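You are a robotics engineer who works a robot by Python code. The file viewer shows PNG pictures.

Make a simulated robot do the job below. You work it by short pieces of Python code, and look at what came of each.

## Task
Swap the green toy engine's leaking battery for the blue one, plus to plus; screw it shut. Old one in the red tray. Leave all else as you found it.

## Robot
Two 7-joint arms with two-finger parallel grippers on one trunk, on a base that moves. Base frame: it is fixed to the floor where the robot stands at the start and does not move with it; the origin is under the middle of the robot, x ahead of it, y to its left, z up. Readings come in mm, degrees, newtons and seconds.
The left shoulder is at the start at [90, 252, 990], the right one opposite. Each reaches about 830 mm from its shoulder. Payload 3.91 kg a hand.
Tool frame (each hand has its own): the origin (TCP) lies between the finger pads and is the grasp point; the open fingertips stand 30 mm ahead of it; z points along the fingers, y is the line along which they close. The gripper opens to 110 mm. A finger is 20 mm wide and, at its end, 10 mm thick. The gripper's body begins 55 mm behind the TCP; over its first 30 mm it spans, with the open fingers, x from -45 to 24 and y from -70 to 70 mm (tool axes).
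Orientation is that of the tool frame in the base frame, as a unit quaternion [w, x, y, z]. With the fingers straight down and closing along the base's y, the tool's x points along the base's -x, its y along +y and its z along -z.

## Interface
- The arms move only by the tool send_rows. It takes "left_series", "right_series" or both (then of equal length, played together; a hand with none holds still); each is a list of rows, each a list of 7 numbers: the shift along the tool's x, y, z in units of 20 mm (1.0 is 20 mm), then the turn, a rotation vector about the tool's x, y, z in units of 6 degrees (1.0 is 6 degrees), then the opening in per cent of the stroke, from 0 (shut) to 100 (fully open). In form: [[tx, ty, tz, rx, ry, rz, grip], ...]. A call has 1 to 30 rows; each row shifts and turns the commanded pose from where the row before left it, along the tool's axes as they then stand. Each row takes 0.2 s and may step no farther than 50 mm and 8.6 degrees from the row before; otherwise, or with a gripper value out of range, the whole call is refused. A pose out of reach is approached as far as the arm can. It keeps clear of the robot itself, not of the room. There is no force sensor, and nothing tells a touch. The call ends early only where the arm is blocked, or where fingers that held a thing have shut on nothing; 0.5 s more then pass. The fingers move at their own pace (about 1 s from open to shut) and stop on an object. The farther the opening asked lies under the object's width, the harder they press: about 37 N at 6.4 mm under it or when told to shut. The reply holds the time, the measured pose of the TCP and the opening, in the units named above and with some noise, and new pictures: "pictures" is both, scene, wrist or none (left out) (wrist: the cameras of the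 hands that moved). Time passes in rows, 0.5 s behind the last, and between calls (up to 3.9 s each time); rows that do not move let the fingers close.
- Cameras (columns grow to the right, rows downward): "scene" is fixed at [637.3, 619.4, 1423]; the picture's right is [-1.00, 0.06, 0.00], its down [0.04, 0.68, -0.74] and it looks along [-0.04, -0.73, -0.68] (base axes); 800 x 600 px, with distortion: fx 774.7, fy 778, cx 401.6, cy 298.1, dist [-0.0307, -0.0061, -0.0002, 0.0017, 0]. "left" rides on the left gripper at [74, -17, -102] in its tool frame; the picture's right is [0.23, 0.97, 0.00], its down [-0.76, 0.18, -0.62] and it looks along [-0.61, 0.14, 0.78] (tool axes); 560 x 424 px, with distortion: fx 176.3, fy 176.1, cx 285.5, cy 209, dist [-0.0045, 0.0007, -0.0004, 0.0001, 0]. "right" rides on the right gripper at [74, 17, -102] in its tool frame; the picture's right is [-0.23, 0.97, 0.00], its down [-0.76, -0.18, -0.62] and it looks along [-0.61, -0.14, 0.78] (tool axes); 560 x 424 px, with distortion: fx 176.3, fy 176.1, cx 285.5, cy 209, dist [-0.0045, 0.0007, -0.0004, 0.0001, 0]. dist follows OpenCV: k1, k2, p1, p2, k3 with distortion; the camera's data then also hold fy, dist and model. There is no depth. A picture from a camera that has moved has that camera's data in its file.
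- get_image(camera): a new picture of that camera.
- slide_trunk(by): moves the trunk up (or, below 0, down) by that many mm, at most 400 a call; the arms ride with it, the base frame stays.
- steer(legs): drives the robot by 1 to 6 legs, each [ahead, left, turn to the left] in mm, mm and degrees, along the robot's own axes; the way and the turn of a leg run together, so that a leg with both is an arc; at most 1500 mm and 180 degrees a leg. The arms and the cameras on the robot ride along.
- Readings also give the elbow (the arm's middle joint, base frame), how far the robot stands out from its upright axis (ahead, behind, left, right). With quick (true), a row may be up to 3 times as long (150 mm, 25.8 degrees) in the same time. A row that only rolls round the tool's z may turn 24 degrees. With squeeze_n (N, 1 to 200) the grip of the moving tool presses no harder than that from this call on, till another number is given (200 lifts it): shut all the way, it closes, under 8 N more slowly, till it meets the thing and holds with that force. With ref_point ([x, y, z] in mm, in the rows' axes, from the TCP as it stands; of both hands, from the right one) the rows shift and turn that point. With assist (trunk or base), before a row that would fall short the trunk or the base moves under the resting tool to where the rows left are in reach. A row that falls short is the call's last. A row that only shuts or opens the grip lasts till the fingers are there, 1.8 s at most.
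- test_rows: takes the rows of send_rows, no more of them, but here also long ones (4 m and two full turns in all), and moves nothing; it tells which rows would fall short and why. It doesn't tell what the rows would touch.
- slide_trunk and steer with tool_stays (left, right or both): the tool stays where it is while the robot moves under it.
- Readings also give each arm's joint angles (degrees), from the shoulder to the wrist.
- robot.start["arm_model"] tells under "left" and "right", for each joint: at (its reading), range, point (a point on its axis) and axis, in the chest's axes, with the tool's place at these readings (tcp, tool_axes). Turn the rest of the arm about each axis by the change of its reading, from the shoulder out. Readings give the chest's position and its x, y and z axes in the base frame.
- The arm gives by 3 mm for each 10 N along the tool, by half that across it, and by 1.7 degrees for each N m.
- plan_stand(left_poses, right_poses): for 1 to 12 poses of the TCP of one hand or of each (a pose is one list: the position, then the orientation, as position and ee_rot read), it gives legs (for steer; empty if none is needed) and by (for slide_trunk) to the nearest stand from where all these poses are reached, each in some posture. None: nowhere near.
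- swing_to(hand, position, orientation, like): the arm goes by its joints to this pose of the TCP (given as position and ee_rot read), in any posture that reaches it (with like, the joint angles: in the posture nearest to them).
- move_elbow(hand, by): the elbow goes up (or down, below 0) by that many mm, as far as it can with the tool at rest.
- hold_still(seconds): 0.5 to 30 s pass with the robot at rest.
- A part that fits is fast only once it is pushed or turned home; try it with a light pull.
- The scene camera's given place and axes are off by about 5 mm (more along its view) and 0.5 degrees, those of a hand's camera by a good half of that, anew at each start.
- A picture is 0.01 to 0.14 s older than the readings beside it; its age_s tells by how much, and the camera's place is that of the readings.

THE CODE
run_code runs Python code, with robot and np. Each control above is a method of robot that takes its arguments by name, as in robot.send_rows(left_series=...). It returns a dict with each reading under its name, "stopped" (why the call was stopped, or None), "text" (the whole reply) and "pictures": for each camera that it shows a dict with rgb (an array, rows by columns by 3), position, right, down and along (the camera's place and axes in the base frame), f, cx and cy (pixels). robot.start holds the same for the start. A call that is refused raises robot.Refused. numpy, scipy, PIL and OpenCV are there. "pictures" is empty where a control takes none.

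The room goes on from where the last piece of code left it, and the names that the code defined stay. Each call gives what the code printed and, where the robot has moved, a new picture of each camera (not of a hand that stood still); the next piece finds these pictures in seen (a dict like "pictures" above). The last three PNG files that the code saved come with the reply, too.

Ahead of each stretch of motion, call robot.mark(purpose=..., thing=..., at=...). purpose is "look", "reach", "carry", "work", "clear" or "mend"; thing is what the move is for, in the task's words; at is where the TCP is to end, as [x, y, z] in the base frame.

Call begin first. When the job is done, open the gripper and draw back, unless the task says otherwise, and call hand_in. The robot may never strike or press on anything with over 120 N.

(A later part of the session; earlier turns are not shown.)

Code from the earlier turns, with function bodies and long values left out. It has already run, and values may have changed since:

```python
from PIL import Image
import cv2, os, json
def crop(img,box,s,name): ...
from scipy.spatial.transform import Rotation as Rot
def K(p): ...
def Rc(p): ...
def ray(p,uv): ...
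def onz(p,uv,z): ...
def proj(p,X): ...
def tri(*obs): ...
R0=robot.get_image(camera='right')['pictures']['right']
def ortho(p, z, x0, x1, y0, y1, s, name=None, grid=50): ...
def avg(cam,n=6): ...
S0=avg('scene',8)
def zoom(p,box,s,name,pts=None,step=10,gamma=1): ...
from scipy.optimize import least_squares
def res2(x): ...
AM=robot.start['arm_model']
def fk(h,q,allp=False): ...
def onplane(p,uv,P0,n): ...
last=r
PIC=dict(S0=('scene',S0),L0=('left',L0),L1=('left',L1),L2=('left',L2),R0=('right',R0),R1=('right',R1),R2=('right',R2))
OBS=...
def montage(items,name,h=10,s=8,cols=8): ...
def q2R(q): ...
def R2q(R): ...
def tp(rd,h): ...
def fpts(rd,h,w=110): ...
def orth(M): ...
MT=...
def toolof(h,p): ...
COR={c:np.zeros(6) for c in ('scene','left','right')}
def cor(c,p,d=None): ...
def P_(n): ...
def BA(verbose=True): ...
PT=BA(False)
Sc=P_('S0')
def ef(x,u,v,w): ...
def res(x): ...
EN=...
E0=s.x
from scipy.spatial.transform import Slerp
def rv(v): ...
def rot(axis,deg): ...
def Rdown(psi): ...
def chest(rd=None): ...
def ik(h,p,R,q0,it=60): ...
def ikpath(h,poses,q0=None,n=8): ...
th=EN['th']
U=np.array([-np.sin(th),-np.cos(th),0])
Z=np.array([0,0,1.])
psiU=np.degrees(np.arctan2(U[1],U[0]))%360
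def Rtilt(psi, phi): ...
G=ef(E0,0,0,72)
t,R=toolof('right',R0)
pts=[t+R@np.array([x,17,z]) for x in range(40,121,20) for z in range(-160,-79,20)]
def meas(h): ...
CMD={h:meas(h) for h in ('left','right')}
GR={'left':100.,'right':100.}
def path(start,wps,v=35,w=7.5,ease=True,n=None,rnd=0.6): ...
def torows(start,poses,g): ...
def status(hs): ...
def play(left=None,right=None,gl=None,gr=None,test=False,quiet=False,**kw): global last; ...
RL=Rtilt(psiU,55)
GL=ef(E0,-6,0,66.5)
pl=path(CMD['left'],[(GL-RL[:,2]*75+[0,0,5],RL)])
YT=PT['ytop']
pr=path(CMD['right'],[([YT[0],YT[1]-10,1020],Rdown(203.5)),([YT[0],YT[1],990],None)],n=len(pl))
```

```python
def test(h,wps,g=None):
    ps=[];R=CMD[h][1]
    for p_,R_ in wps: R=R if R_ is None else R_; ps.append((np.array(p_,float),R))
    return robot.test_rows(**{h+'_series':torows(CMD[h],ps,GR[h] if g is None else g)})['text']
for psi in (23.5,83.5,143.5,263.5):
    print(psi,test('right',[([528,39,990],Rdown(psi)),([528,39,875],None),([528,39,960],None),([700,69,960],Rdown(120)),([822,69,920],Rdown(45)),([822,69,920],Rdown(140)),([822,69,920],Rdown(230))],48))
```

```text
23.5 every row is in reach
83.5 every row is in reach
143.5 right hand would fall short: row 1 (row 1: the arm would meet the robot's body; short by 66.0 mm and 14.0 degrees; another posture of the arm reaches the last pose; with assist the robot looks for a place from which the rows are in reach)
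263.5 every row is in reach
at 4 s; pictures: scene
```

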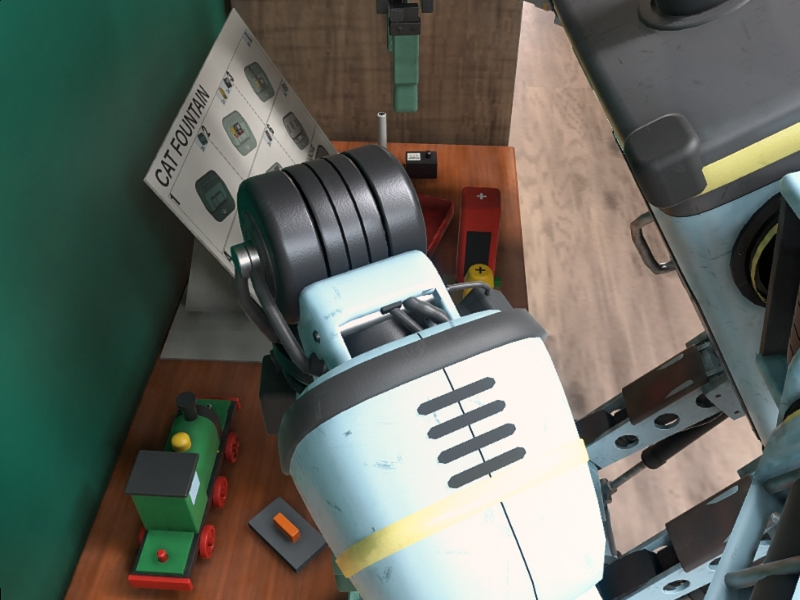

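```python
pr=path(CMD['right'],[([YT[0]+12,YT[1]-12,1005],Rdown(88)),([YT[0],YT[1],960],Rdown(83.5))]); pl=path(CMD['left'],[(GL-RL[:,2]*75+[0,0,5],RL)],n=len(pr))
gl=np.linspace(100,72,len(pl));gr=np.linspace(100,45,len(pl))
t_=robot.test_rows(left_series=torows(CMD['left'],pl,gl),right_series=torows(CMD['right'],pr,gr))['text']; print(t_)
if 'every' in t_:
    robot.mark(purpose='reach',thing='green toy engine (cab) and yellow screwdriver',at=pl[-1][0].round().tolist())
    play(pl,pr,gl,gr)
```

```text
every row is in reach
t 7.6 rows 15 chest [304.9, 50.6, 1095.4]
left pos [844.9 266.  829.8] err [-0.6  1.6 -1.7] rot err [ 0.   0.  -0.3] read [846.2, 265.7, 829.3] w 77.8 q [91.4, 40.1, -62.4, 64.2, 121.8, -78.1, 95.0] elb [564.7, 498.7, 961.8]
right pos [527.6  38.7 959.1] err [-0.5 -0.2 -0.9] rot err [ 0.1  0.  -0.1] read [527.3, 38.4, 959.3] w 49.2 q [143.2, 12.7, -94.2, 130.6, -72.5, 76.5, 31.6] elb [628.8, -246.4, 1212.5]
at 8 s; pictures: scene, right, left
```

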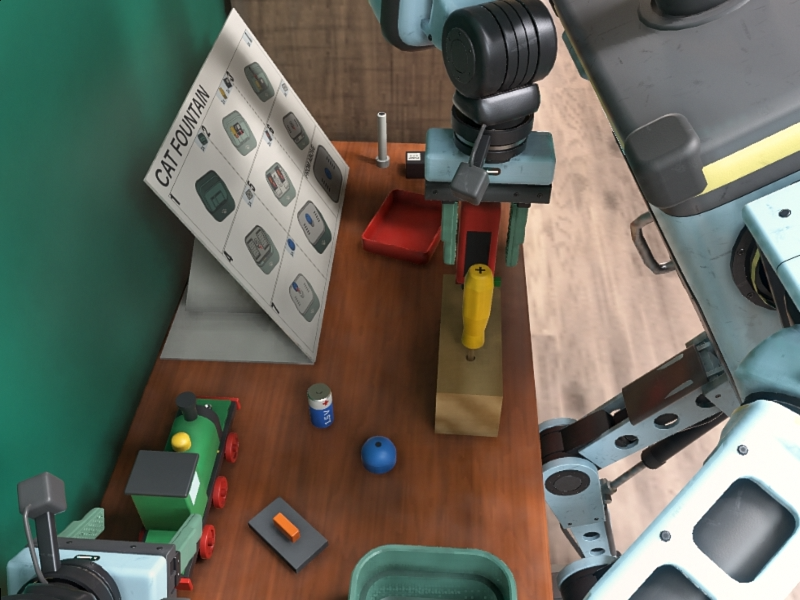

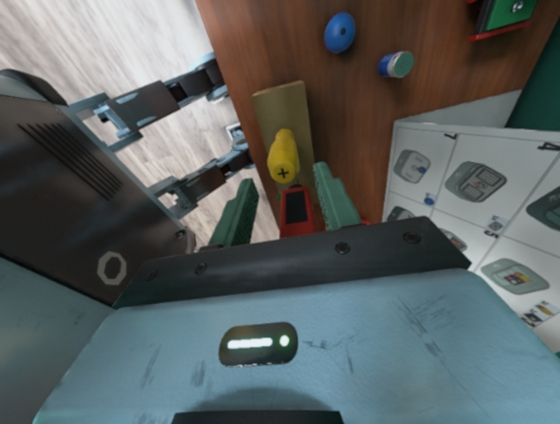

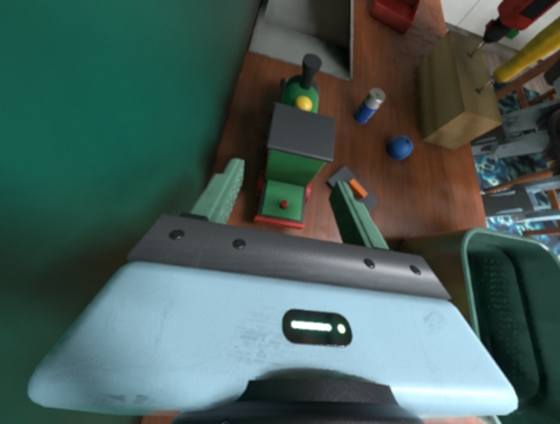

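```python
status(['left','right'])
def snap(i,cams=('scene','left','right'),n=5):
    for c in cams: PIC[c[0].upper()+str(i)]=(c,avg(c,n))
snap(3)
E=EN
for k,a,uv in [('r1',(-E['rl'],E['rw'],E['rh']),(186,494.5)),('r2',(-E['rl'],-E['rw'],E['rh']),(124,491.5)),('r3',(E['rl'],E['rw'],E['rh']),(198,453)),('r4',(E['rl'],-E['rw'],E['rh']),(139,450)),('chim',(E['cu'],0,E['ch']),(185.5,399.5)),('pin',(E['ku'],0,E['kh']),(161,552.5))]:
    PT[k]=ef(E0,*a); OBS[k]={'S0':uv}
zoom(P_('L3'),(230,30,520,240),5,'a.png',proj(P_('L3'),list(PT.values())),gamma=.75)
zoom(P_('R3'),(240,0,550,200),5,'b.png',proj(P_('R3'),list(PT.values())),gamma=.75)
def ftips(h,n):
    t,R=toolof(h,PIC[n][1]); w=last[h+'_gripper_width']; return [t+R@np.array([x,sy*y,30]) for sy in (1,-1) for x in (10,-10) for y in (w/2,w/2+10)]
zoom(P_('S3'),(430,220,540,300),8,'c.png',proj(P_('S3'),ftips('right','R3')))
```

```text
left pos [844.9 266.  829.8] err [-0.6  1.6 -1.7] rot err [ 0.   0.  -0.3] read [846.2, 265.7, 829.3] w 77.8 q [91.4, 40.1, -62.4, 64.2, 121.8, -78.1, 95.0] elb [564.7, 498.7, 961.8]
right pos [527.6  38.7 959.1] err [-0.5 -0.2 -0.9] rot err [ 0.1  0.  -0.1] read [527.3, 38.4, 959.3] w 49.2 q [143.2, 12.7, -94.2, 130.6, -72.5, 76.5, 31.6] elb [628.8, -246.4, 1212.5]
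at 8 s; pictures: a.png, b.png, c.png
```

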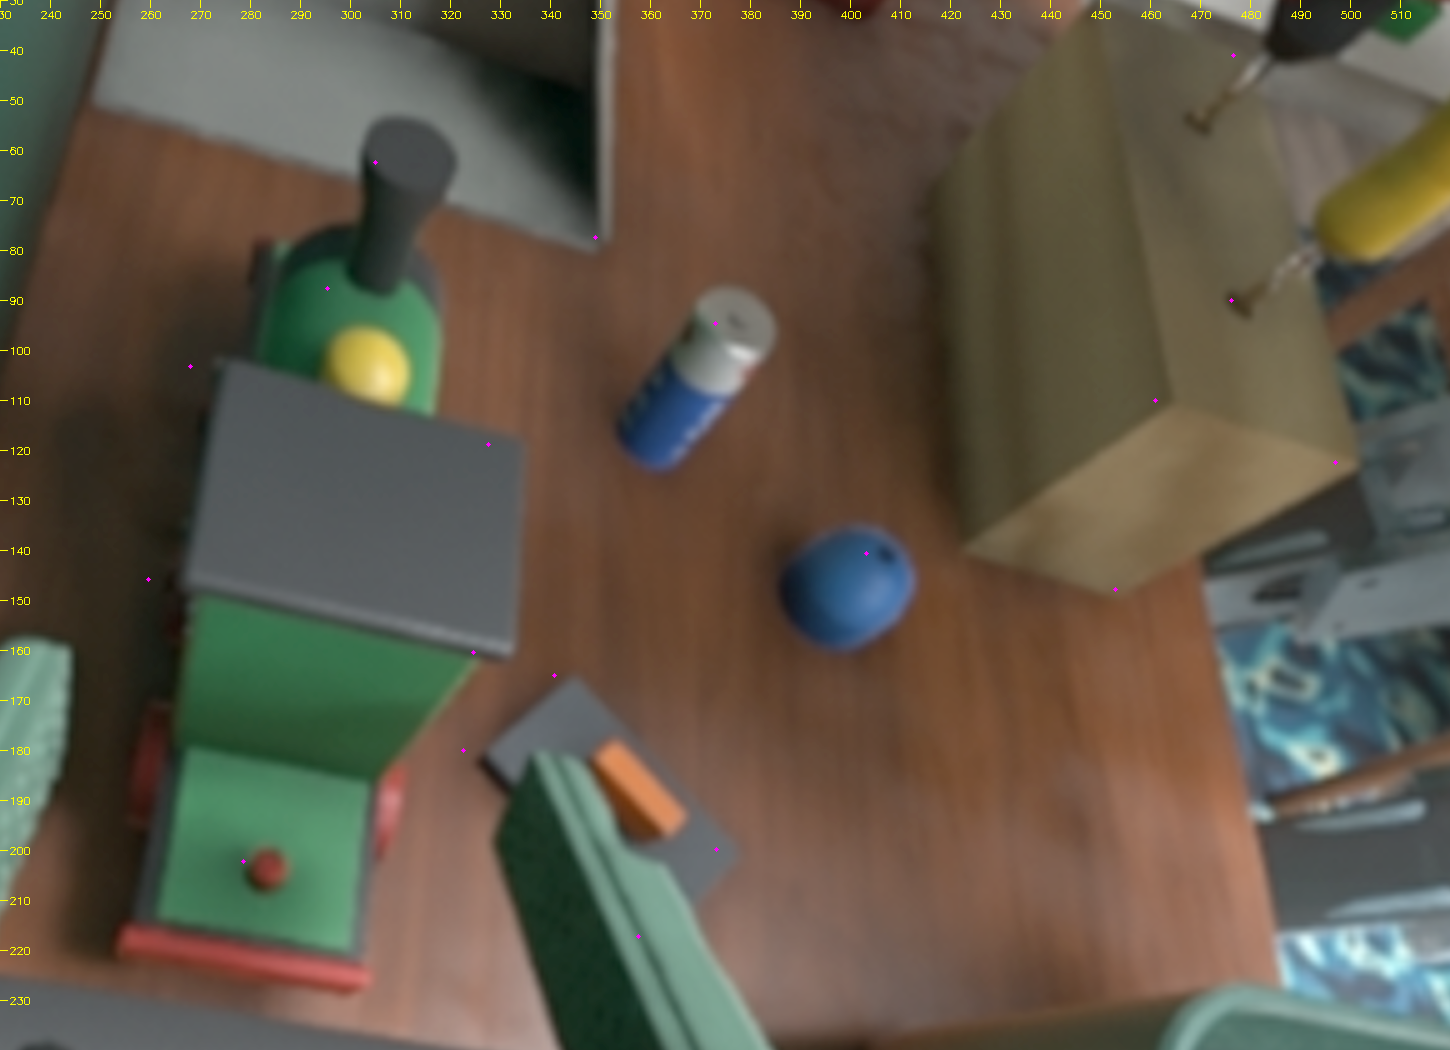

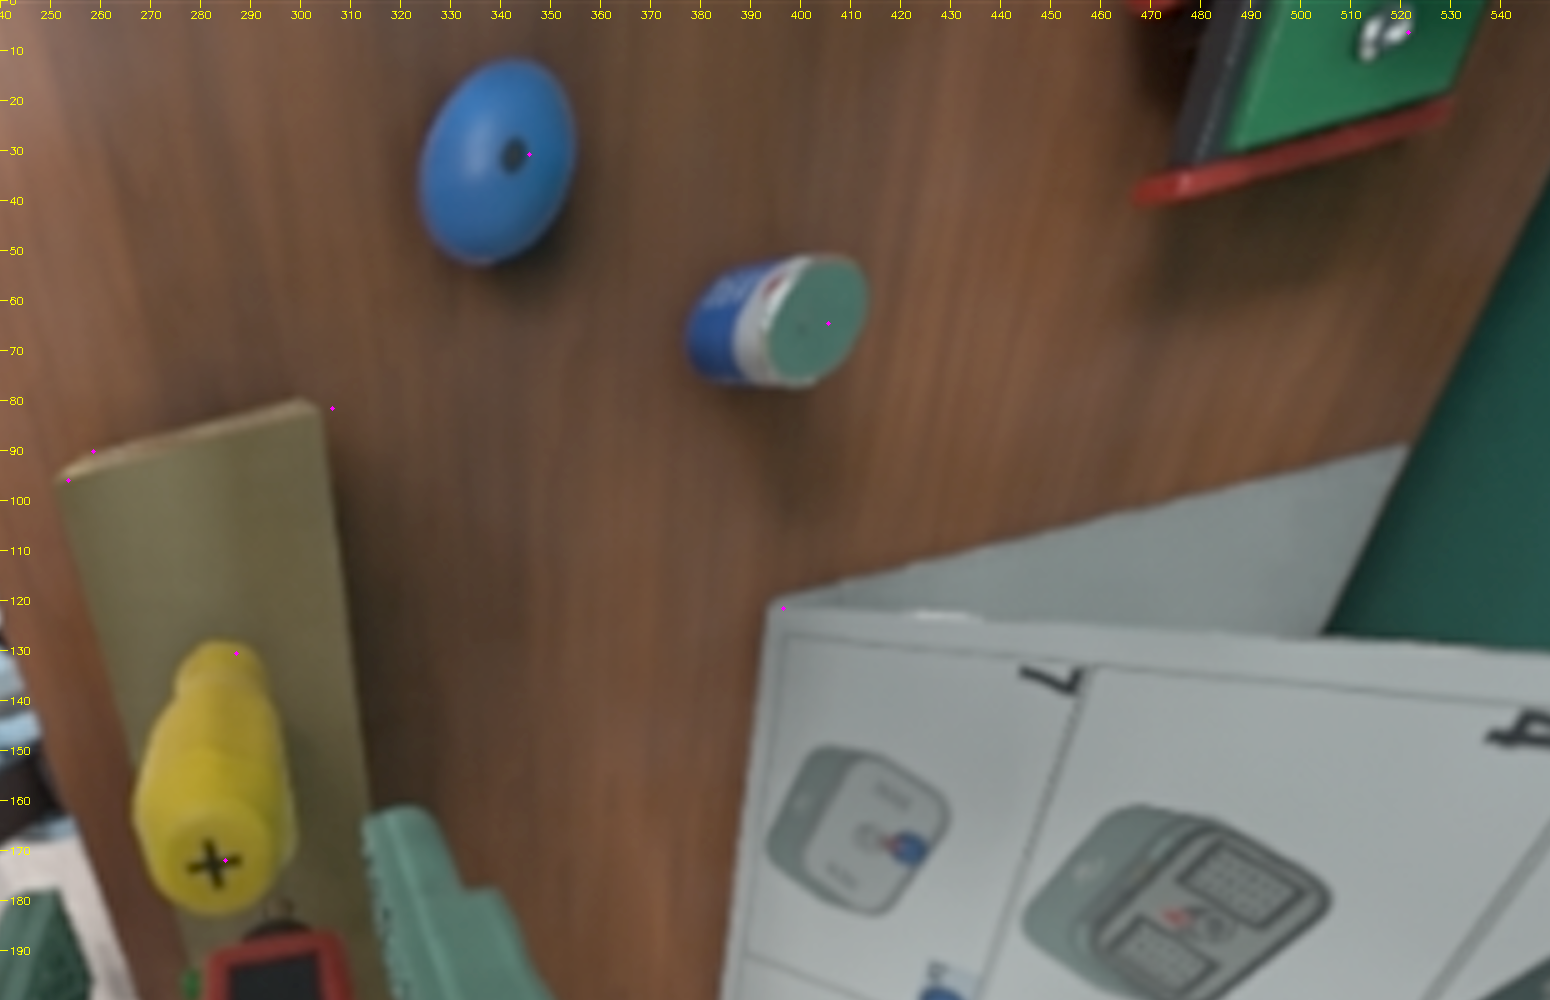

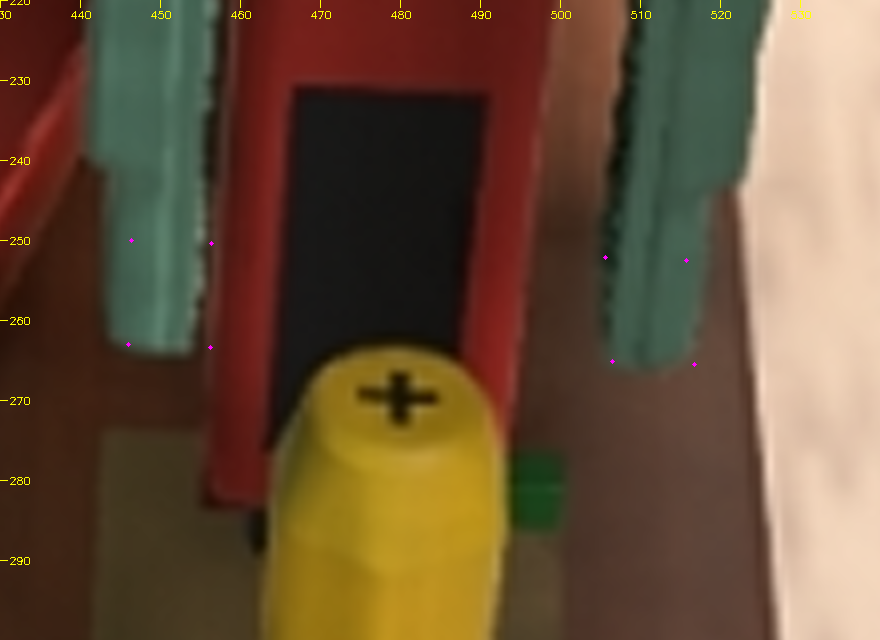

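```python
for k,uv in dict(r1=(332.8,159.5),r2=(266.3,144.8),r3=(335,118),r4=(275,101.7),chim=(311.8,61),pin=(283.6,203.6),bat=(377.2,94.4),ball=(407,140.8),f1=(344.8,165),f2=(326.8,180),f3=(378,201),b4=(464,110),b3=(501.5,122.3),b5=(454.5,150),yhole=(478,90.5)).items(): OBS[k]['L3']=uv
for k,uv in dict(ball=(342.6,31.2),bat=(403,63.5),ytop=(282.5,172.7),b4=(304,82.4),b3=(250.4,96.3),screw=(517,6.5),sign=(393.4,121)).items(): OBS[k]['R3']=uv
OBS['r1']['S0']=(186.3,494); OBS['r2']['S0']=(124,491)
OBS['sb']=dict(S0=(160.3,357),L3=(248,50.4),R3=(521.7,88.6))
OBS['pf1']=dict(S0=(230.3,400),L2=(147.3,159),R2=(340.3,175.5),R3=(485.3,30.4))
OBS['pf2']=dict(L2=(149.3,178),R2=(339,190.3),R3=(530,18))
OBS['pr1']=dict(S0=(182.3,572.3),L2=(243,187),L3=(300.4,220))
OBS['pr2']=dict(S0=(135,569.7),L2=(239,202.6),L3=(261,212.8))
OBS['b6']=dict(S0=(435,431.5),L3=(422.4,140),R3=(300,79.6))
TOBS=[('L2','left','L2',a,b) for a,b in [((10,-55,30),(223.4,155.3)),((10,55,30),(353.5,183.7)),((-10,55,30),(344,201))]]+\
     [('L3','left','L3',a,b) for a,b in [((10,-38.9,30),(244.4,159.3)),((10,38.9,30),(336.6,180)),((-10,38.9,30),(328.8,198))]]+\
     [('R2','right','R2',a,b) for a,b in [((10,55,30),(352.8,154.7)),((-10,55,30),(352.8,177.5)),((10,-55,30),(217.8,184.6)),((-10,-55,30),(227.6,202))]]+\
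     [('R3','right','R3',a,b) for a,b in [((10,24.6,30),(312.6,163.6)),((10,-24.6,30),(251.6,177))]]+\
     [('S3','right','R3',a,b) for a,b in [((10,24.6,30),(453.8,264.3)),((10,-24.6,30),(506,266.2))]]+\
     [('S0','right','R0',a,b) for a,b in [((10,-55,30),(622.2,107.8)),((-10,-55,30),(604.8,108.3)),((10,65,30),(653.2,166.8)),((-10,65,30),(634.2,167.5))]]
PN={}; FP=np.zeros(4); BS=np.zeros(4)
def fproj(p,o,R,X):
    Y=(np.atleast_2d(X)-o)@R; x=Y[:,0]/Y[:,2]; y=Y[:,1]/Y[:,2]; k1,k2,p1,p2,k3=p['dist']; r2=x*x+y*y; rad=1+k1*r2+k2*r2*r2
    return np.stack([(x*rad+2*p1*x*y+p2*(r2+2*x*x))*p['f']+p['cx'],(y*rad+p1*(r2+2*y*y)+2*p2*x*y)*p['fy']+p['cy']],1)
def BA(verbose=True):
    global FP,BS
    names=[k for k in OBS if len(OBS[k])>1]; cams=['scene','left','right']
    used=sorted({n for k in names for n in OBS[k]}|{t[0] for t in TOBS}|{t[2] for t in TOBS}); wr=[n for n in used if n[0]!='S']
    RC={n:Rc(PIC[n][1]) for n in used}; o0=26+6*len(wr)
    x0=np.concatenate([COR[c] for c in cams]+[FP,BS]+[PN.get(n,np.zeros(6)) for n in wr]+[tri(*[(P_(n),uv) for n,uv in OBS[k].items()])[0] for k in names])
    per={n:([i for i,k in enumerate(names) if n in OBS[k]],np.array([OBS[k][n] for k in names if n in OBS[k]])) for n in used}
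    def f(x,det=False):
        X=x[o0:].reshape(-1,3); nom={};cam={}
        for n in used:
            c,p=PIC[n]; o=np.array(p['position']);R=RC[n]
            if n in wr:
                d=x[26+6*wr.index(n):][:6]; t=o-R@MT[c][1].T@MT[c][0]; Q=rv(np.radians(d[3:])); o=t+d[:3]+Q@(o-t); R=Q@R
                if n[1:] in ('0','1'): Q=rv([0,0,np.radians(x[25])]); o=Q@o+x[22:25]; R=Q@R
                Rt=R@MT[c][1].T; nom[n]=(o-Rt@MT[c][0],Rt)
            d=x[6*cams.index(c):][:6]; cam[n]=(p,o+R@d[:3],R@rv(np.radians(d[3:])))
        out=[];lab=[]
        for n in used:
            idx,uv=per[n]
            if idx: out+=list((fproj(*cam[n],X[idx])-uv)/0.45); lab+=[names[i]+' '+n for i in idx]
        for n,h,wn,a,uv in TOBS:
            t,R=nom[wn]; a=np.array(a,float)+[np.sign(a[0])*x[20],np.sign(a[1])*x[18+(h=='right')],x[21]]; out.append((fproj(*cam[n],t+R@a)[0]-uv)/0.5); lab.append(n+str(a.round()))
        if det: return lab,out
        return np.concatenate(out+[x[:o0]/np.array([5,5,10,.5,.5,.5]+[3,3,6,.35,.35,.35]*2+[2,2,.5,.7]+[2,2,.5,.2]+[.7,.7,.7,.15,.15,.15]*len(wr))])
    s=least_squares(f,x0,loss='soft_l1',f_scale=2.5)
    for i,c in enumerate(cams): COR[c]=s.x[6*i:6*i+6]
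    FP=s.x[18:22];BS=s.x[22:26]
    for i,n in enumerate(wr): PN[n]=s.x[26+6*i:][:6]
    sd=np.sqrt(np.diag(np.linalg.inv(s.jac.T@s.jac)))
    PT={k:s.x[o0+3*i:][:3] for i,k in enumerate(names)}
    for i,c in enumerate(cams): print(c,COR[c].round(2),sd[6*i:6*i+6].round(2))
    print('finger',FP.round(2),'base',BS.round(2))
    if verbose:
        for n in wr: print(n,PN[n].round(2))
        for i,k in enumerate(names): print(k,PT[k].round(1),sd[o0+3*i:][:3].round(1))
    lab,out=f(s.x,True); print('rms',np.sqrt(np.mean(np.square(out))).round(2),[(l,(o*.45).round(1)) for l,o in zip(lab,out) if np.abs(o).max()>2])
    return PT
PT=BA()
```

```text
scene [ 1.64  0.85  2.83 -0.32 -0.18 -0.08] [2.05 2.07 1.64 0.15 0.14 0.09]
left [-3.27  2.05 -1.69 -0.05 -0.01 -0.1 ] [0.45 0.6  0.97 0.15 0.13 0.11]
right [ 1.6   1.27  3.33  0.18 -0.19  0.08] [0.42 0.55 0.89 0.13 0.14 0.12]
finger [ 0.72  0.68 -0.2   0.17] base [ 0.59 -0.16  0.12 -0.07]
L0 [-0.03 -0.34  0.29 -0.07 -0.03 -0.03]
L1 [ 0.1   0.33  0.09  0.1  -0.03  0.  ]
L2 [ 0.05  0.43  0.16  0.06 -0.02  0.01]
L3 [-0.14 -0.27 -0.33 -0.08 -0.02  0.04]
R0 [ 0.1   0.   -0.07  0.06  0.    0.  ]
R1 [-0.1  -0.02 -0.08  0.02  0.05  0.01]
R2 [-0.3  -0.1  -0.05 -0.09  0.05  0.06]
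R3 [ 0.35 -0.04  0.01 -0.04 -0.04 -0.07]
ytop [527.   40.2 915.8] [0.6 0.6 0.9]
rtop [517.1 -42.3 946.2] [0.6 0.7 1. ]
yhole [529.7  41.5 790.7] [0.7 0.9 1.1]
bat [697.2  62.3 767. ] [0.6 0.8 1. ]
ball [634.6 119.3 745.5] [0.6 0.7 1.1]
f1 [738.5 167.3 728.9] [0.6 0.8 1.3]
f2 [768.6 195.  727.8] [0.7 0.9 1.4]
f3 [688.2 219.9 727.9] [0.6 0.8 1.2]
f4 [718.  248.8 728.8] [0.7 0.9 1.5]
pin [838.5 247.8 767.7] [0.7 1.  1.7]
screw [819.1  71.5 761.1] [0.8 0.9 1.2]
b1 [ 546.7 -100.2  788.7] [0.8 1.  1.3]
b2 [477.4 -90.7 788.6] [0.9 1.2 1.8]
b3 [502.1  97.4 789.4] [0.7 0.7 1. ]
b4 [571.1  88.2 789.5] [0.6 0.7 1. ]
b5 [500.9  98.  721.8] [0.7 1.  1.2]
sign [706.8 -22.5 724.3] [0.8 1.2 1.6]
r1 [807.1 224.6 826. ] [0.7 0.9 1.2]
r2 [863.9 218.4 825.6] [0.7 1.2 1.7]
r3 [802.5 180.9 826.4] [0.6 1.  1.2]
r4 [858.4 174.9 826.9] [0.7 1.3 1.5]
chim [823.4 116.4 827.3] [0.7 1.2 1.2]
sb [898.5 -42.  721.3] [1.1 1.4 1.5]
pf1 [795.5  60.2 756.4] [0.8 0.9 1.3]
pf2 [841.6  54.4 756.8] [1.6 1.  1.8]
pr1 [817.7 263.8 759.5] [0.7 0.8 1.5]
pr2 [862.4 258.5 758.9] [0.8 0.9 1.7]
b6 [570.6  88.5 721.1] [0.7 0.9 1.2]
rms 0.58 [('b3 L1', array([-0.1,  0.9])), ('b5 L3', array([ 0. , -1.4]))]
at 8 s; pictures: none, as the robot has not moved
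```

```python
ZT=721.5
def both(h):
    a=meas(h); b=tp(last,h); return (a[0]+b[0])/2, orth(a[1]+b[1])
def sync(h,k=1.):
    m=both(h); p_,R_=CMD[h]; CMD[h]=(p_+k*(m[0]-p_), rv(k*Rot.from_matrix(m[1]@R_.T).as_rotvec())@R_)
sync('left',.7);sync('right',.7)
th=np.radians(6.2); U=np.array([-np.sin(th),-np.cos(th),0]); V=np.array([-np.cos(th),np.sin(th),0]); psiU=270-6.2
EC=np.array([833.2,199.7,ZT])
def en(u,v,w): return EC+u*U+v*V+w*Z
def toen(X): d=np.array(X)-EC; return np.array([d@U,d@V,d@Z])
RL=Rtilt(psiU,55); GL=en(-6,0,66.5)
GS=np.array([528.2,40.6,878.]); RS=Rdown(83.5)
pl=path(CMD['left'],[(GL-RL[:,2]*50,RL),(GL,RL)],n=6); pr=path(CMD['right'],[(GS+[-.5,0,50],RS),(GS,RS)],n=6)
robot.mark(purpose='reach',thing='green toy engine (cab) and yellow screwdriver',at=GL.round().tolist())
play(pl+[pl[-1]],pr+[pr[-1]],[72]*5+[62,0],[45]*5+[38,0]);
```

```text
t 10.1 rows 7 chest [305.6, 50.7, 1098.0]
left pos [834.  206.4 787.6] err [ 0.2  0.7 -0.4] rot err [ 0.   0.1 -0. ] read [834.5, 206.6, 787.9] w 51.7 q [88.1, 36.1, -65.8, 67.4, 119.8, -69.2, 96.8] elb [567.2, 475.6, 944.5]
right pos [529.   40.5 877.7] err [ 0.8 -0.1 -0.3] rot err [0.1 0.  0. ] read [527.7, 42.0, 876.3] w 27.4 q [135.8, 9.1, -105.1, 131.4, -86.8, 70.7, 36.3] elb [648.1, -227.4, 1164.7]
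at 10 s; pictures: scene, right, left
```

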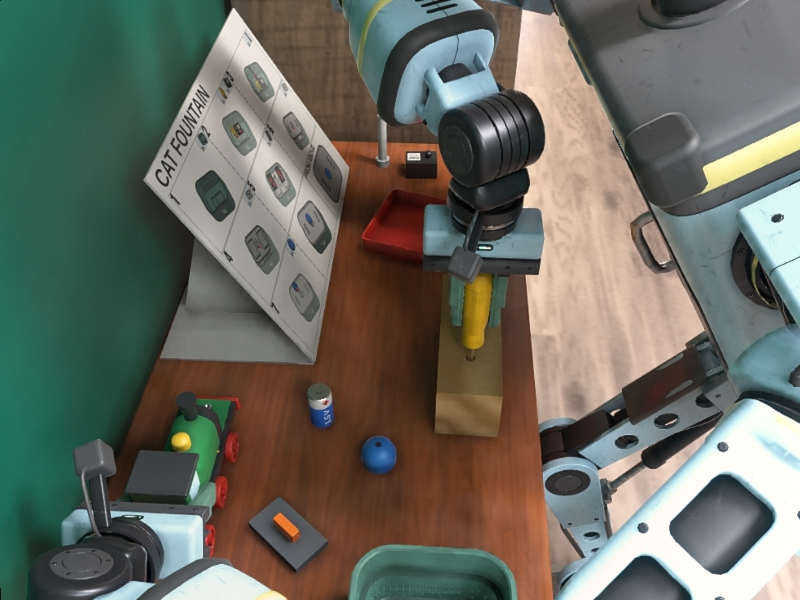

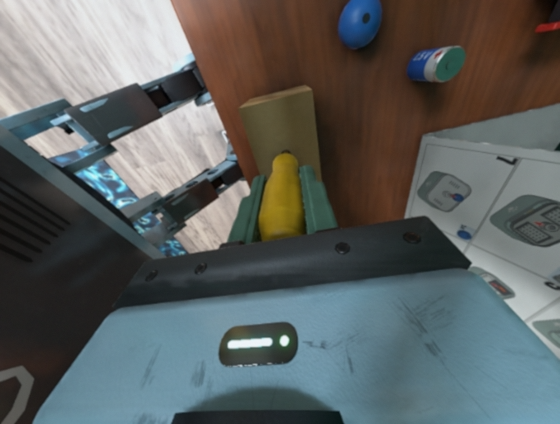

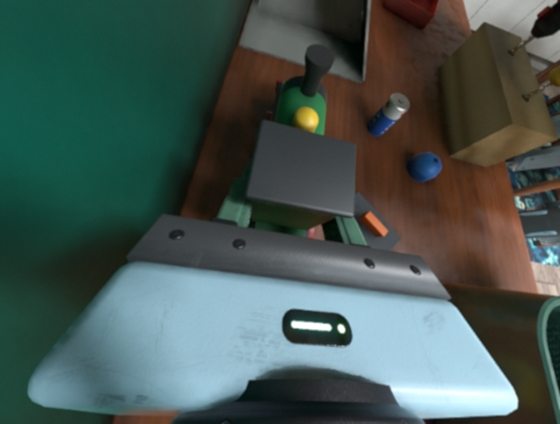

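```python
snap(4); RD={4:last}
robot.mark(purpose='carry',thing='yellow screwdriver',at=[785,70,945])
pr=path(CMD['right'],[(GS+[0,0,105],RS),([785,70,945],Rdown(48))],v=38)
play(None,pr); snap(5); RD[5]=last
zoom(P_('S5'),(160,280,280,430),7,'a.png'); zoom(P_('L5'),(290,0,420,100),8,'b.png',gamma=.7); zoom(P_('R5'),(230,90,360,200),8,'c.png',gamma=.7)
```

```text
t 12.9 rows 11 chest [305.5, 49.6, 1095.4]
right pos [783.5  69.3 944.8] err [-1.5 -0.7 -0.2] rot err [-0.1  0.1 -0. ] read [783.6, 69.5, 943.7] w 27.4 q [135.1, 5.6, -102.3, 77.1, -73.6, 83.0, 21.0] elb [647.2, -207.2, 1162.0]
at 13 s; pictures: scene, right, a.png, b.png, c.png
```

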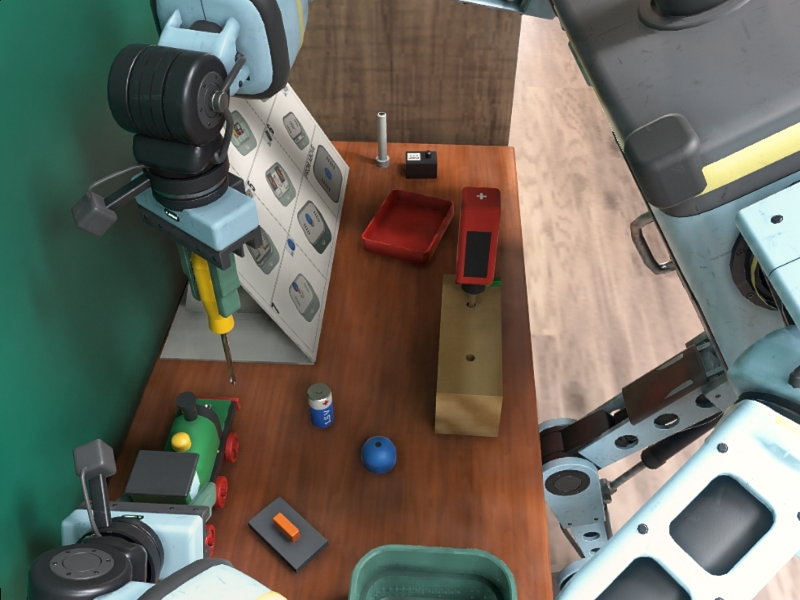

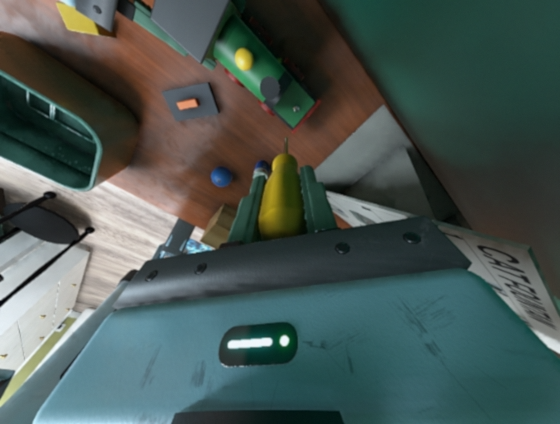

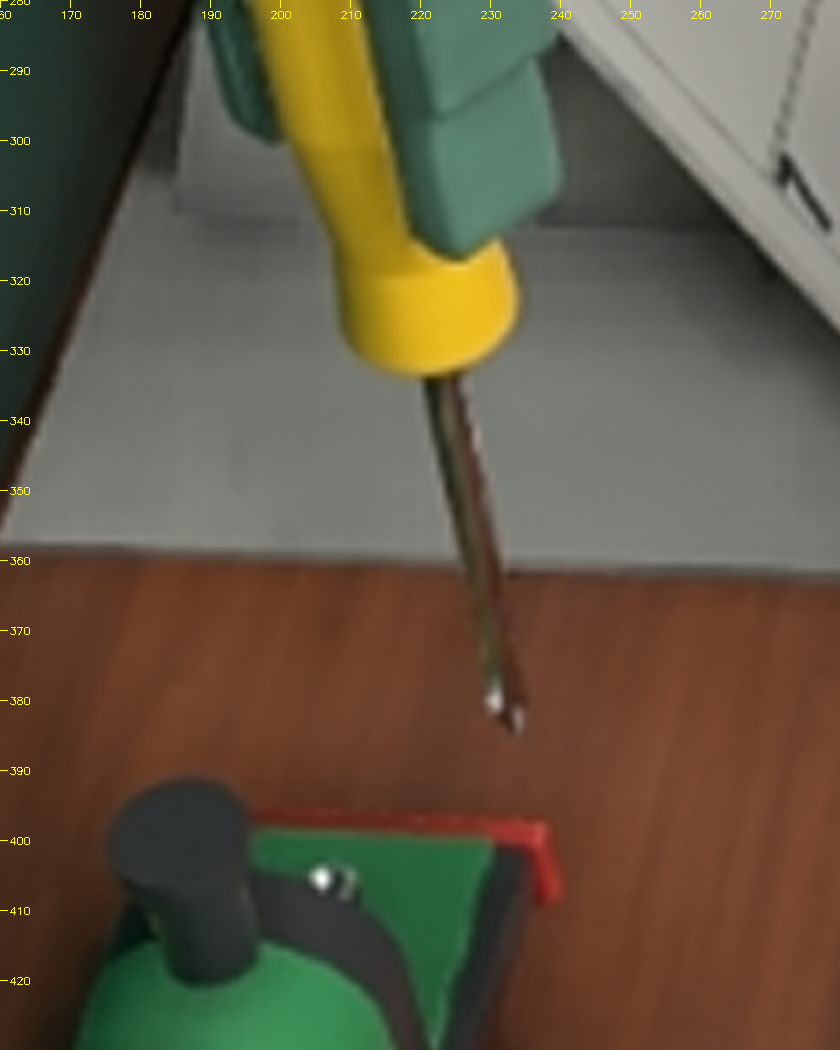

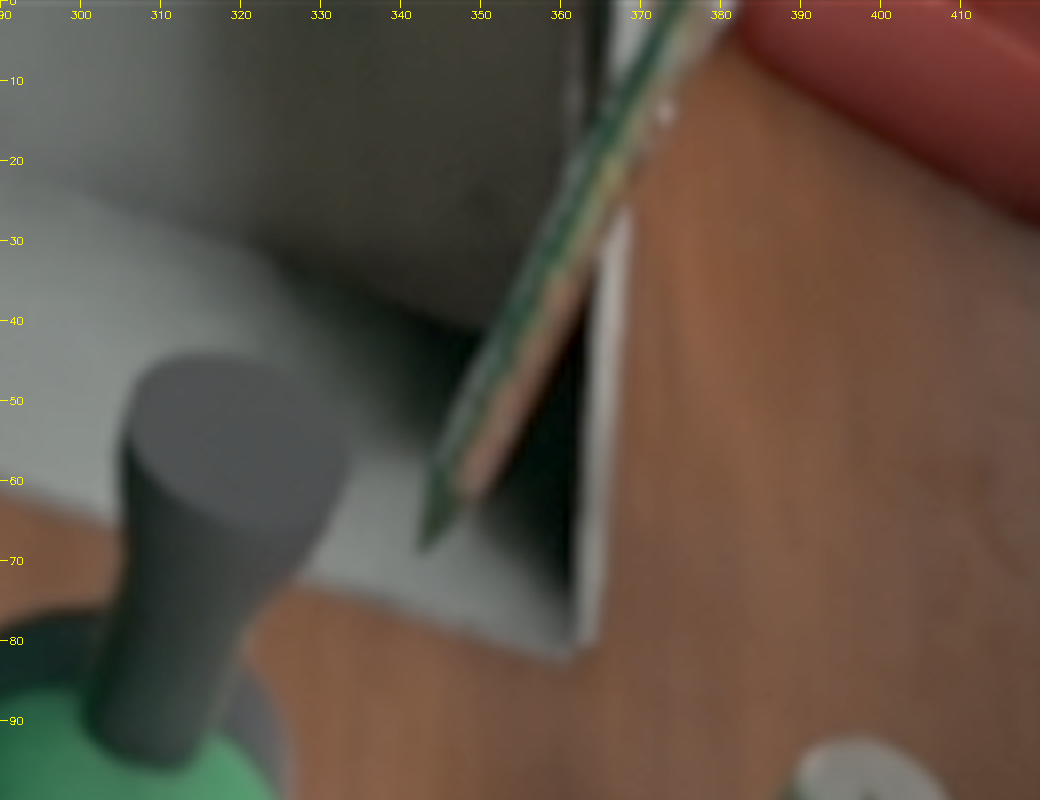

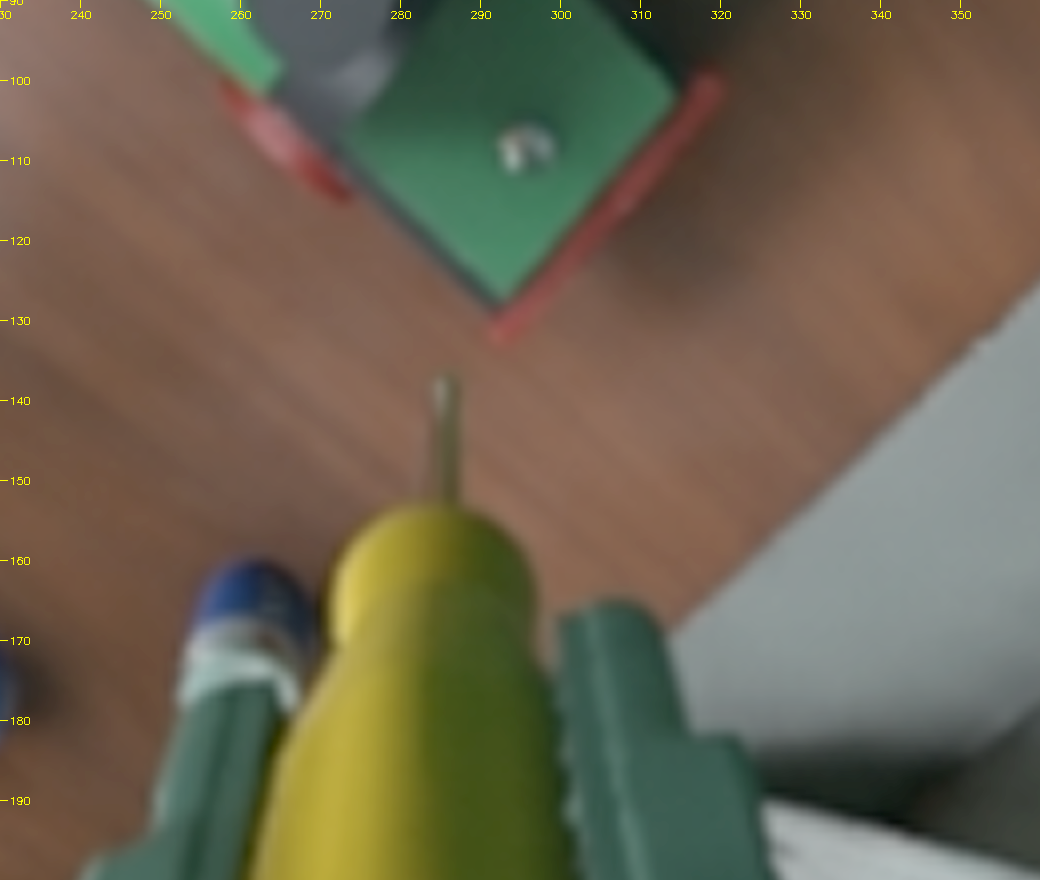

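```python
def Pn(n):
    c,p=PIC[n]; q=dict(p)
    if n in PN:
        d=PN[n]; o=np.array(p['position']);R=Rc(p); t=o-R@MT[c][1].T@MT[c][0]; Q=rv(np.radians(d[3:])); q['position']=t+d[:3]+Q@(o-t); q['right'],q['down'],q['along']=(Q@R).T
    return cor(c,q),(toolof(c,q) if c!='scene' else None)
X,e=tri((P_('S5'),(233.3,385.3)),(P_('L5'),(342.5,69)),(P_('R5'),(285.8,137.4))); t,R=toolof('right',PIC['R5'][1]); print(X,e,R.T@(X-t))
print(tri((P_('S5'),(207.7,406.2)),(P_('R5'),(295.9,108.6))))
it=[]
for n in ('L5','R5','S5'):
    for k in ('ball','bat','f1','f2','f3','f4','b4','b6','b5','yhole','sb','chim','r1','r2','r3','r4','pf1','pf2','screw'):
        uv=proj(P_(n),PT[k])[0]
        if 0<uv[0]<(800 if n[0]=='S' else 560) and 0<uv[1]: it.append((f'{k} {n} {uv[0]:.1f},{uv[1]:.1f}',PIC[n][1]['rgb'],uv))
montage(it,'a.png',h=10,s=9)
```

```text
[785.2  68.5 792. ] [1.5, 0.2, 1.7] [  0.857   1.701 152.759]
(array([817.4,  73.8, 764.4]), [0.4, 0.4])
at 13 s; pictures: a.png
```

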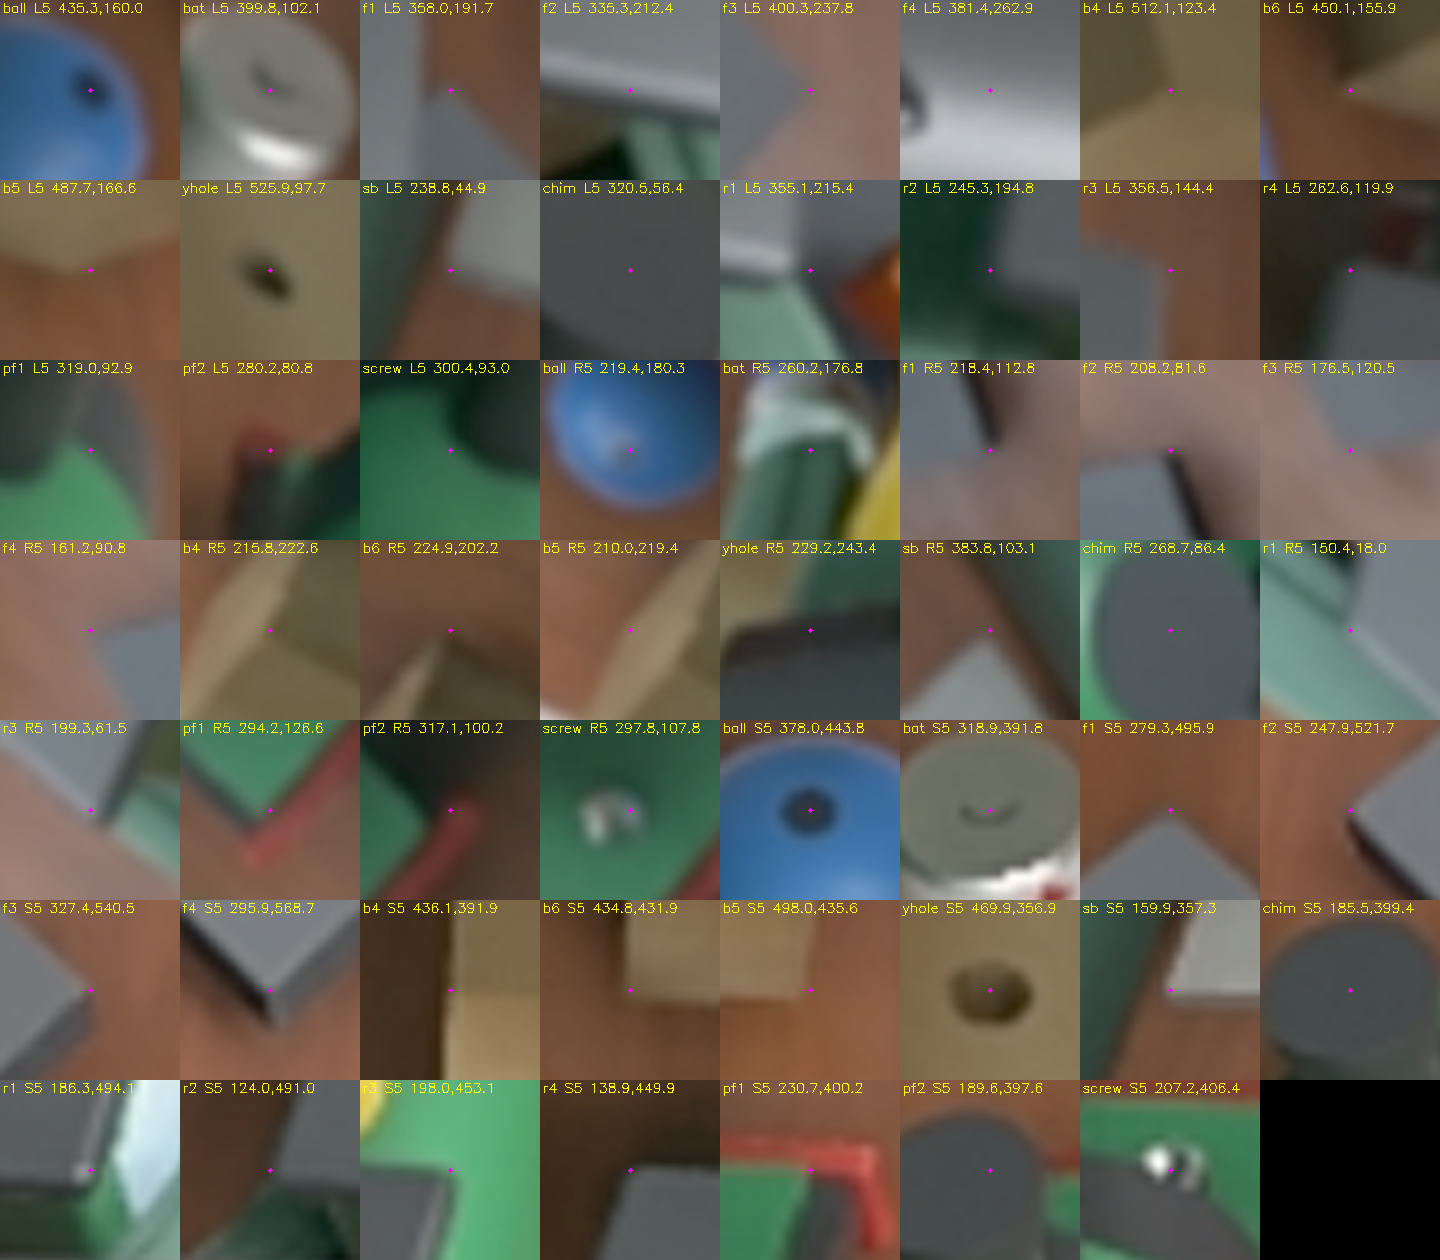

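```python
for k,uv in dict(ball=(435.3,159.8),bat=(399.8,100.6),f1=(357.6,191.3),f3=(400.5,237.8),b4=(511.8,123.4),b6=(449.5,155.7),yhole=(525.5,98.4),sb=(238.2,44.8),chim=(319.6,55.6),r3=(356.3,144.3),r4=(262.3,118.5)).items(): OBS[k]['L5']=uv
for k,uv in dict(f1=(218,112.9),f2=(208,81.8),f3=(175.8,121),f4=(161,90.6),b4=(215.2,223.2),b6=(224.7,202.9),sb=(383.3,103.6),pf1=(292.7,127.4),pf2=(314.6,101.8),screw=(295.9,108.6)).items(): OBS[k]['R5']=uv
OBS['screw']['S0']=(207.7,406.2)
OBS['tip5']=dict(S5=(233.3,385.3),L5=(342.5,69),R5=(285.8,137.4))
PT=BA(False); print(PN['R5'],PN['L5'])
for k in ('screw','tip5','pf1','pf2','chim','bat','yhole','b6'): print(k,PT[k].round(1))
c5,(t,R)=Pn('R5'); print(t,R.T@(PT['tip5']-t))
pts=[t+R@np.array([0,0,z]) for z in (80,100,120,140,148,153)]
zoom(P_('S5'),(195,310,255,420),9,'a.png',proj(P_('S5'),pts)); zoom(P_('L5'),(320,0,400,90),9,'b.png',proj(Pn('L5')[0],pts),gamma=.7); zoom(P_('R5'),(260,95,320,165),12,'c.png',proj(c5,pts),gamma=.7)
```

```text
scene [ 1.69  0.55  2.86 -0.33 -0.17 -0.05] [1.94 1.97 1.52 0.14 0.14 0.08]
left [-3.34  2.09 -1.81 -0.05  0.02 -0.1 ] [0.4  0.55 0.86 0.14 0.11 0.1 ]
right [ 1.44  1.24  3.18  0.17 -0.12  0.05] [0.37 0.52 0.83 0.12 0.11 0.11]
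finger [ 0.77  0.71 -0.2   0.18] base [ 0.48 -0.04  0.15 -0.09]
rms 0.65 [('b3 L1', array([-0.1,  0.9])), ('b5 L3', array([ 0. , -1.3])), ('bat L5', array([0.1, 1. ])), ('tip5 R5', array([-0.4, -1. ]))]
[ 0.585 -0.17  -0.216  0.013 -0.052  0.023] [-0.38   0.143 -0.147 -0.029  0.05  -0.002]
screw [818.1  72.4 762.7]
tip5 [785.4  68.7 792.1]
pf1 [794.7  61.  757.7]
pf2 [839.3  55.8 759.4]
chim [823.5 115.8 827.1]
bat [697.2  62.5 767.8]
yhole [529.5  41.9 790.9]
b6 [570.4  88.4 721.2]
[784.11   69.158 944.543] [  0.751   1.099 152.422]
at 13 s; pictures: a.png, b.png, c.png
```

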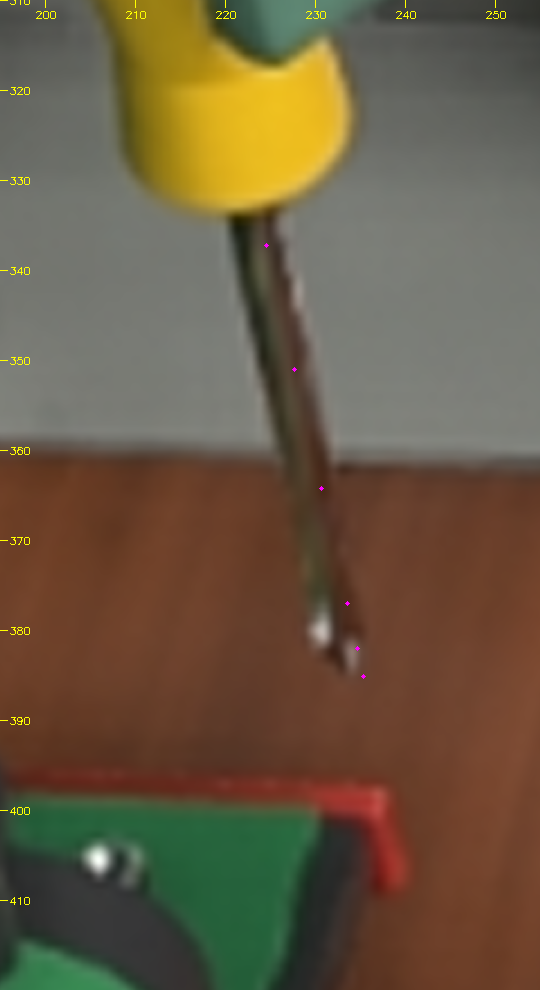

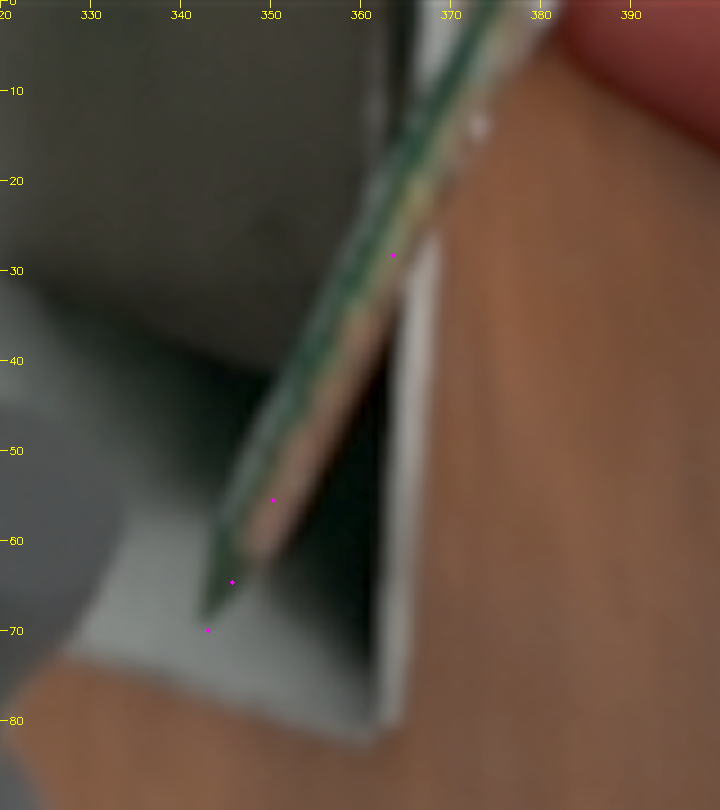

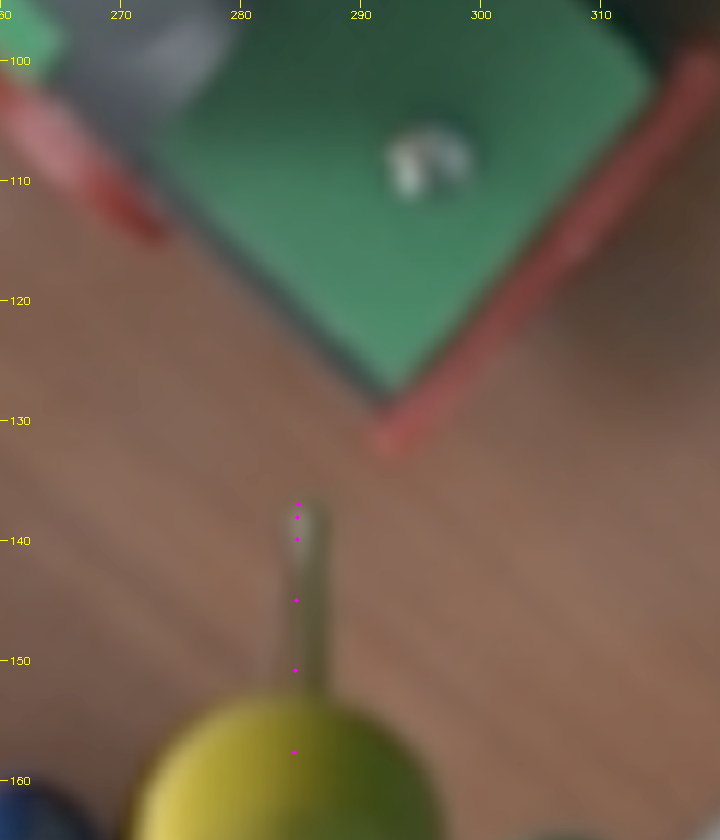

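```python
TIP=np.array([0.3,1.0,152.4]); SC=np.array([818.0,72.6,763.5])
CMD['right']=(np.array([784.1,69.4,944.5]),CMD['right'][1])
def tippose(X,psi): R=Rdown(psi); return (np.array(X,float)-R@TIP,R)
robot.mark(purpose='carry',thing='yellow screwdriver to the screw',at=tippose(SC+[0,0,4],48)[0].round().tolist())
play(None,path(CMD['right'],[tippose(SC+[0,0,14],48),tippose(SC+[0,0,4],48)],v=15))
def view(i,dz=0):
    snap(i); RD[i]=last
    t,R=toolof('right',PIC['R%d'%i][1]); X=t+R@TIP; print('tip by camera pose',X.round(1),'by reading',(tp(last,'right')[0]+tp(last,'right')[1]@TIP).round(1),'cmd',(CMD['right'][0]+CMD['right'][1]@TIP).round(1))
    zoom(P_('S%d'%i),(185,365,230,420),14,'a.png',proj(P_('S%d'%i),[X,SC])); zoom(P_('R%d'%i),(262,110,312,165),14,'b.png',proj(P_('R%d'%i),[X,SC]),gamma=.7); zoom(P_('L%d'%i),(285,0,375,110),7,'c.png',proj(P_('L%d'%i),[X+[0,0,k] for k in (60,70,80)]),gamma=.7)
    Image.fromarray(np.hstack([np.array(Image.open(f)) for f in ('a.png','b.png','c.png')])).save('v.png'); [os.remove(f) for f in ('a.png','b.png','c.png')]
view(6)
```

```text
t 14.2 rows 5 chest [305.5, 49.6, 1095.4]
right pos [816.7  74.7 921.7] err [-0.3  1.6  1.8] rot err [-0.  0.  0.] read [817.1, 74.4, 919.9] w 27.4 q [131.5, 1.8, -103.3, 66.9, -75.0, 82.6, 14.8] elb [651.1, -184.8, 1141.2]
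tip by camera pose [817.6  74.2 769.3] by reading [818.3  74.1 767.5] cmd [818.   72.6 767.5]
at 14 s; pictures: scene, right, v.png
```

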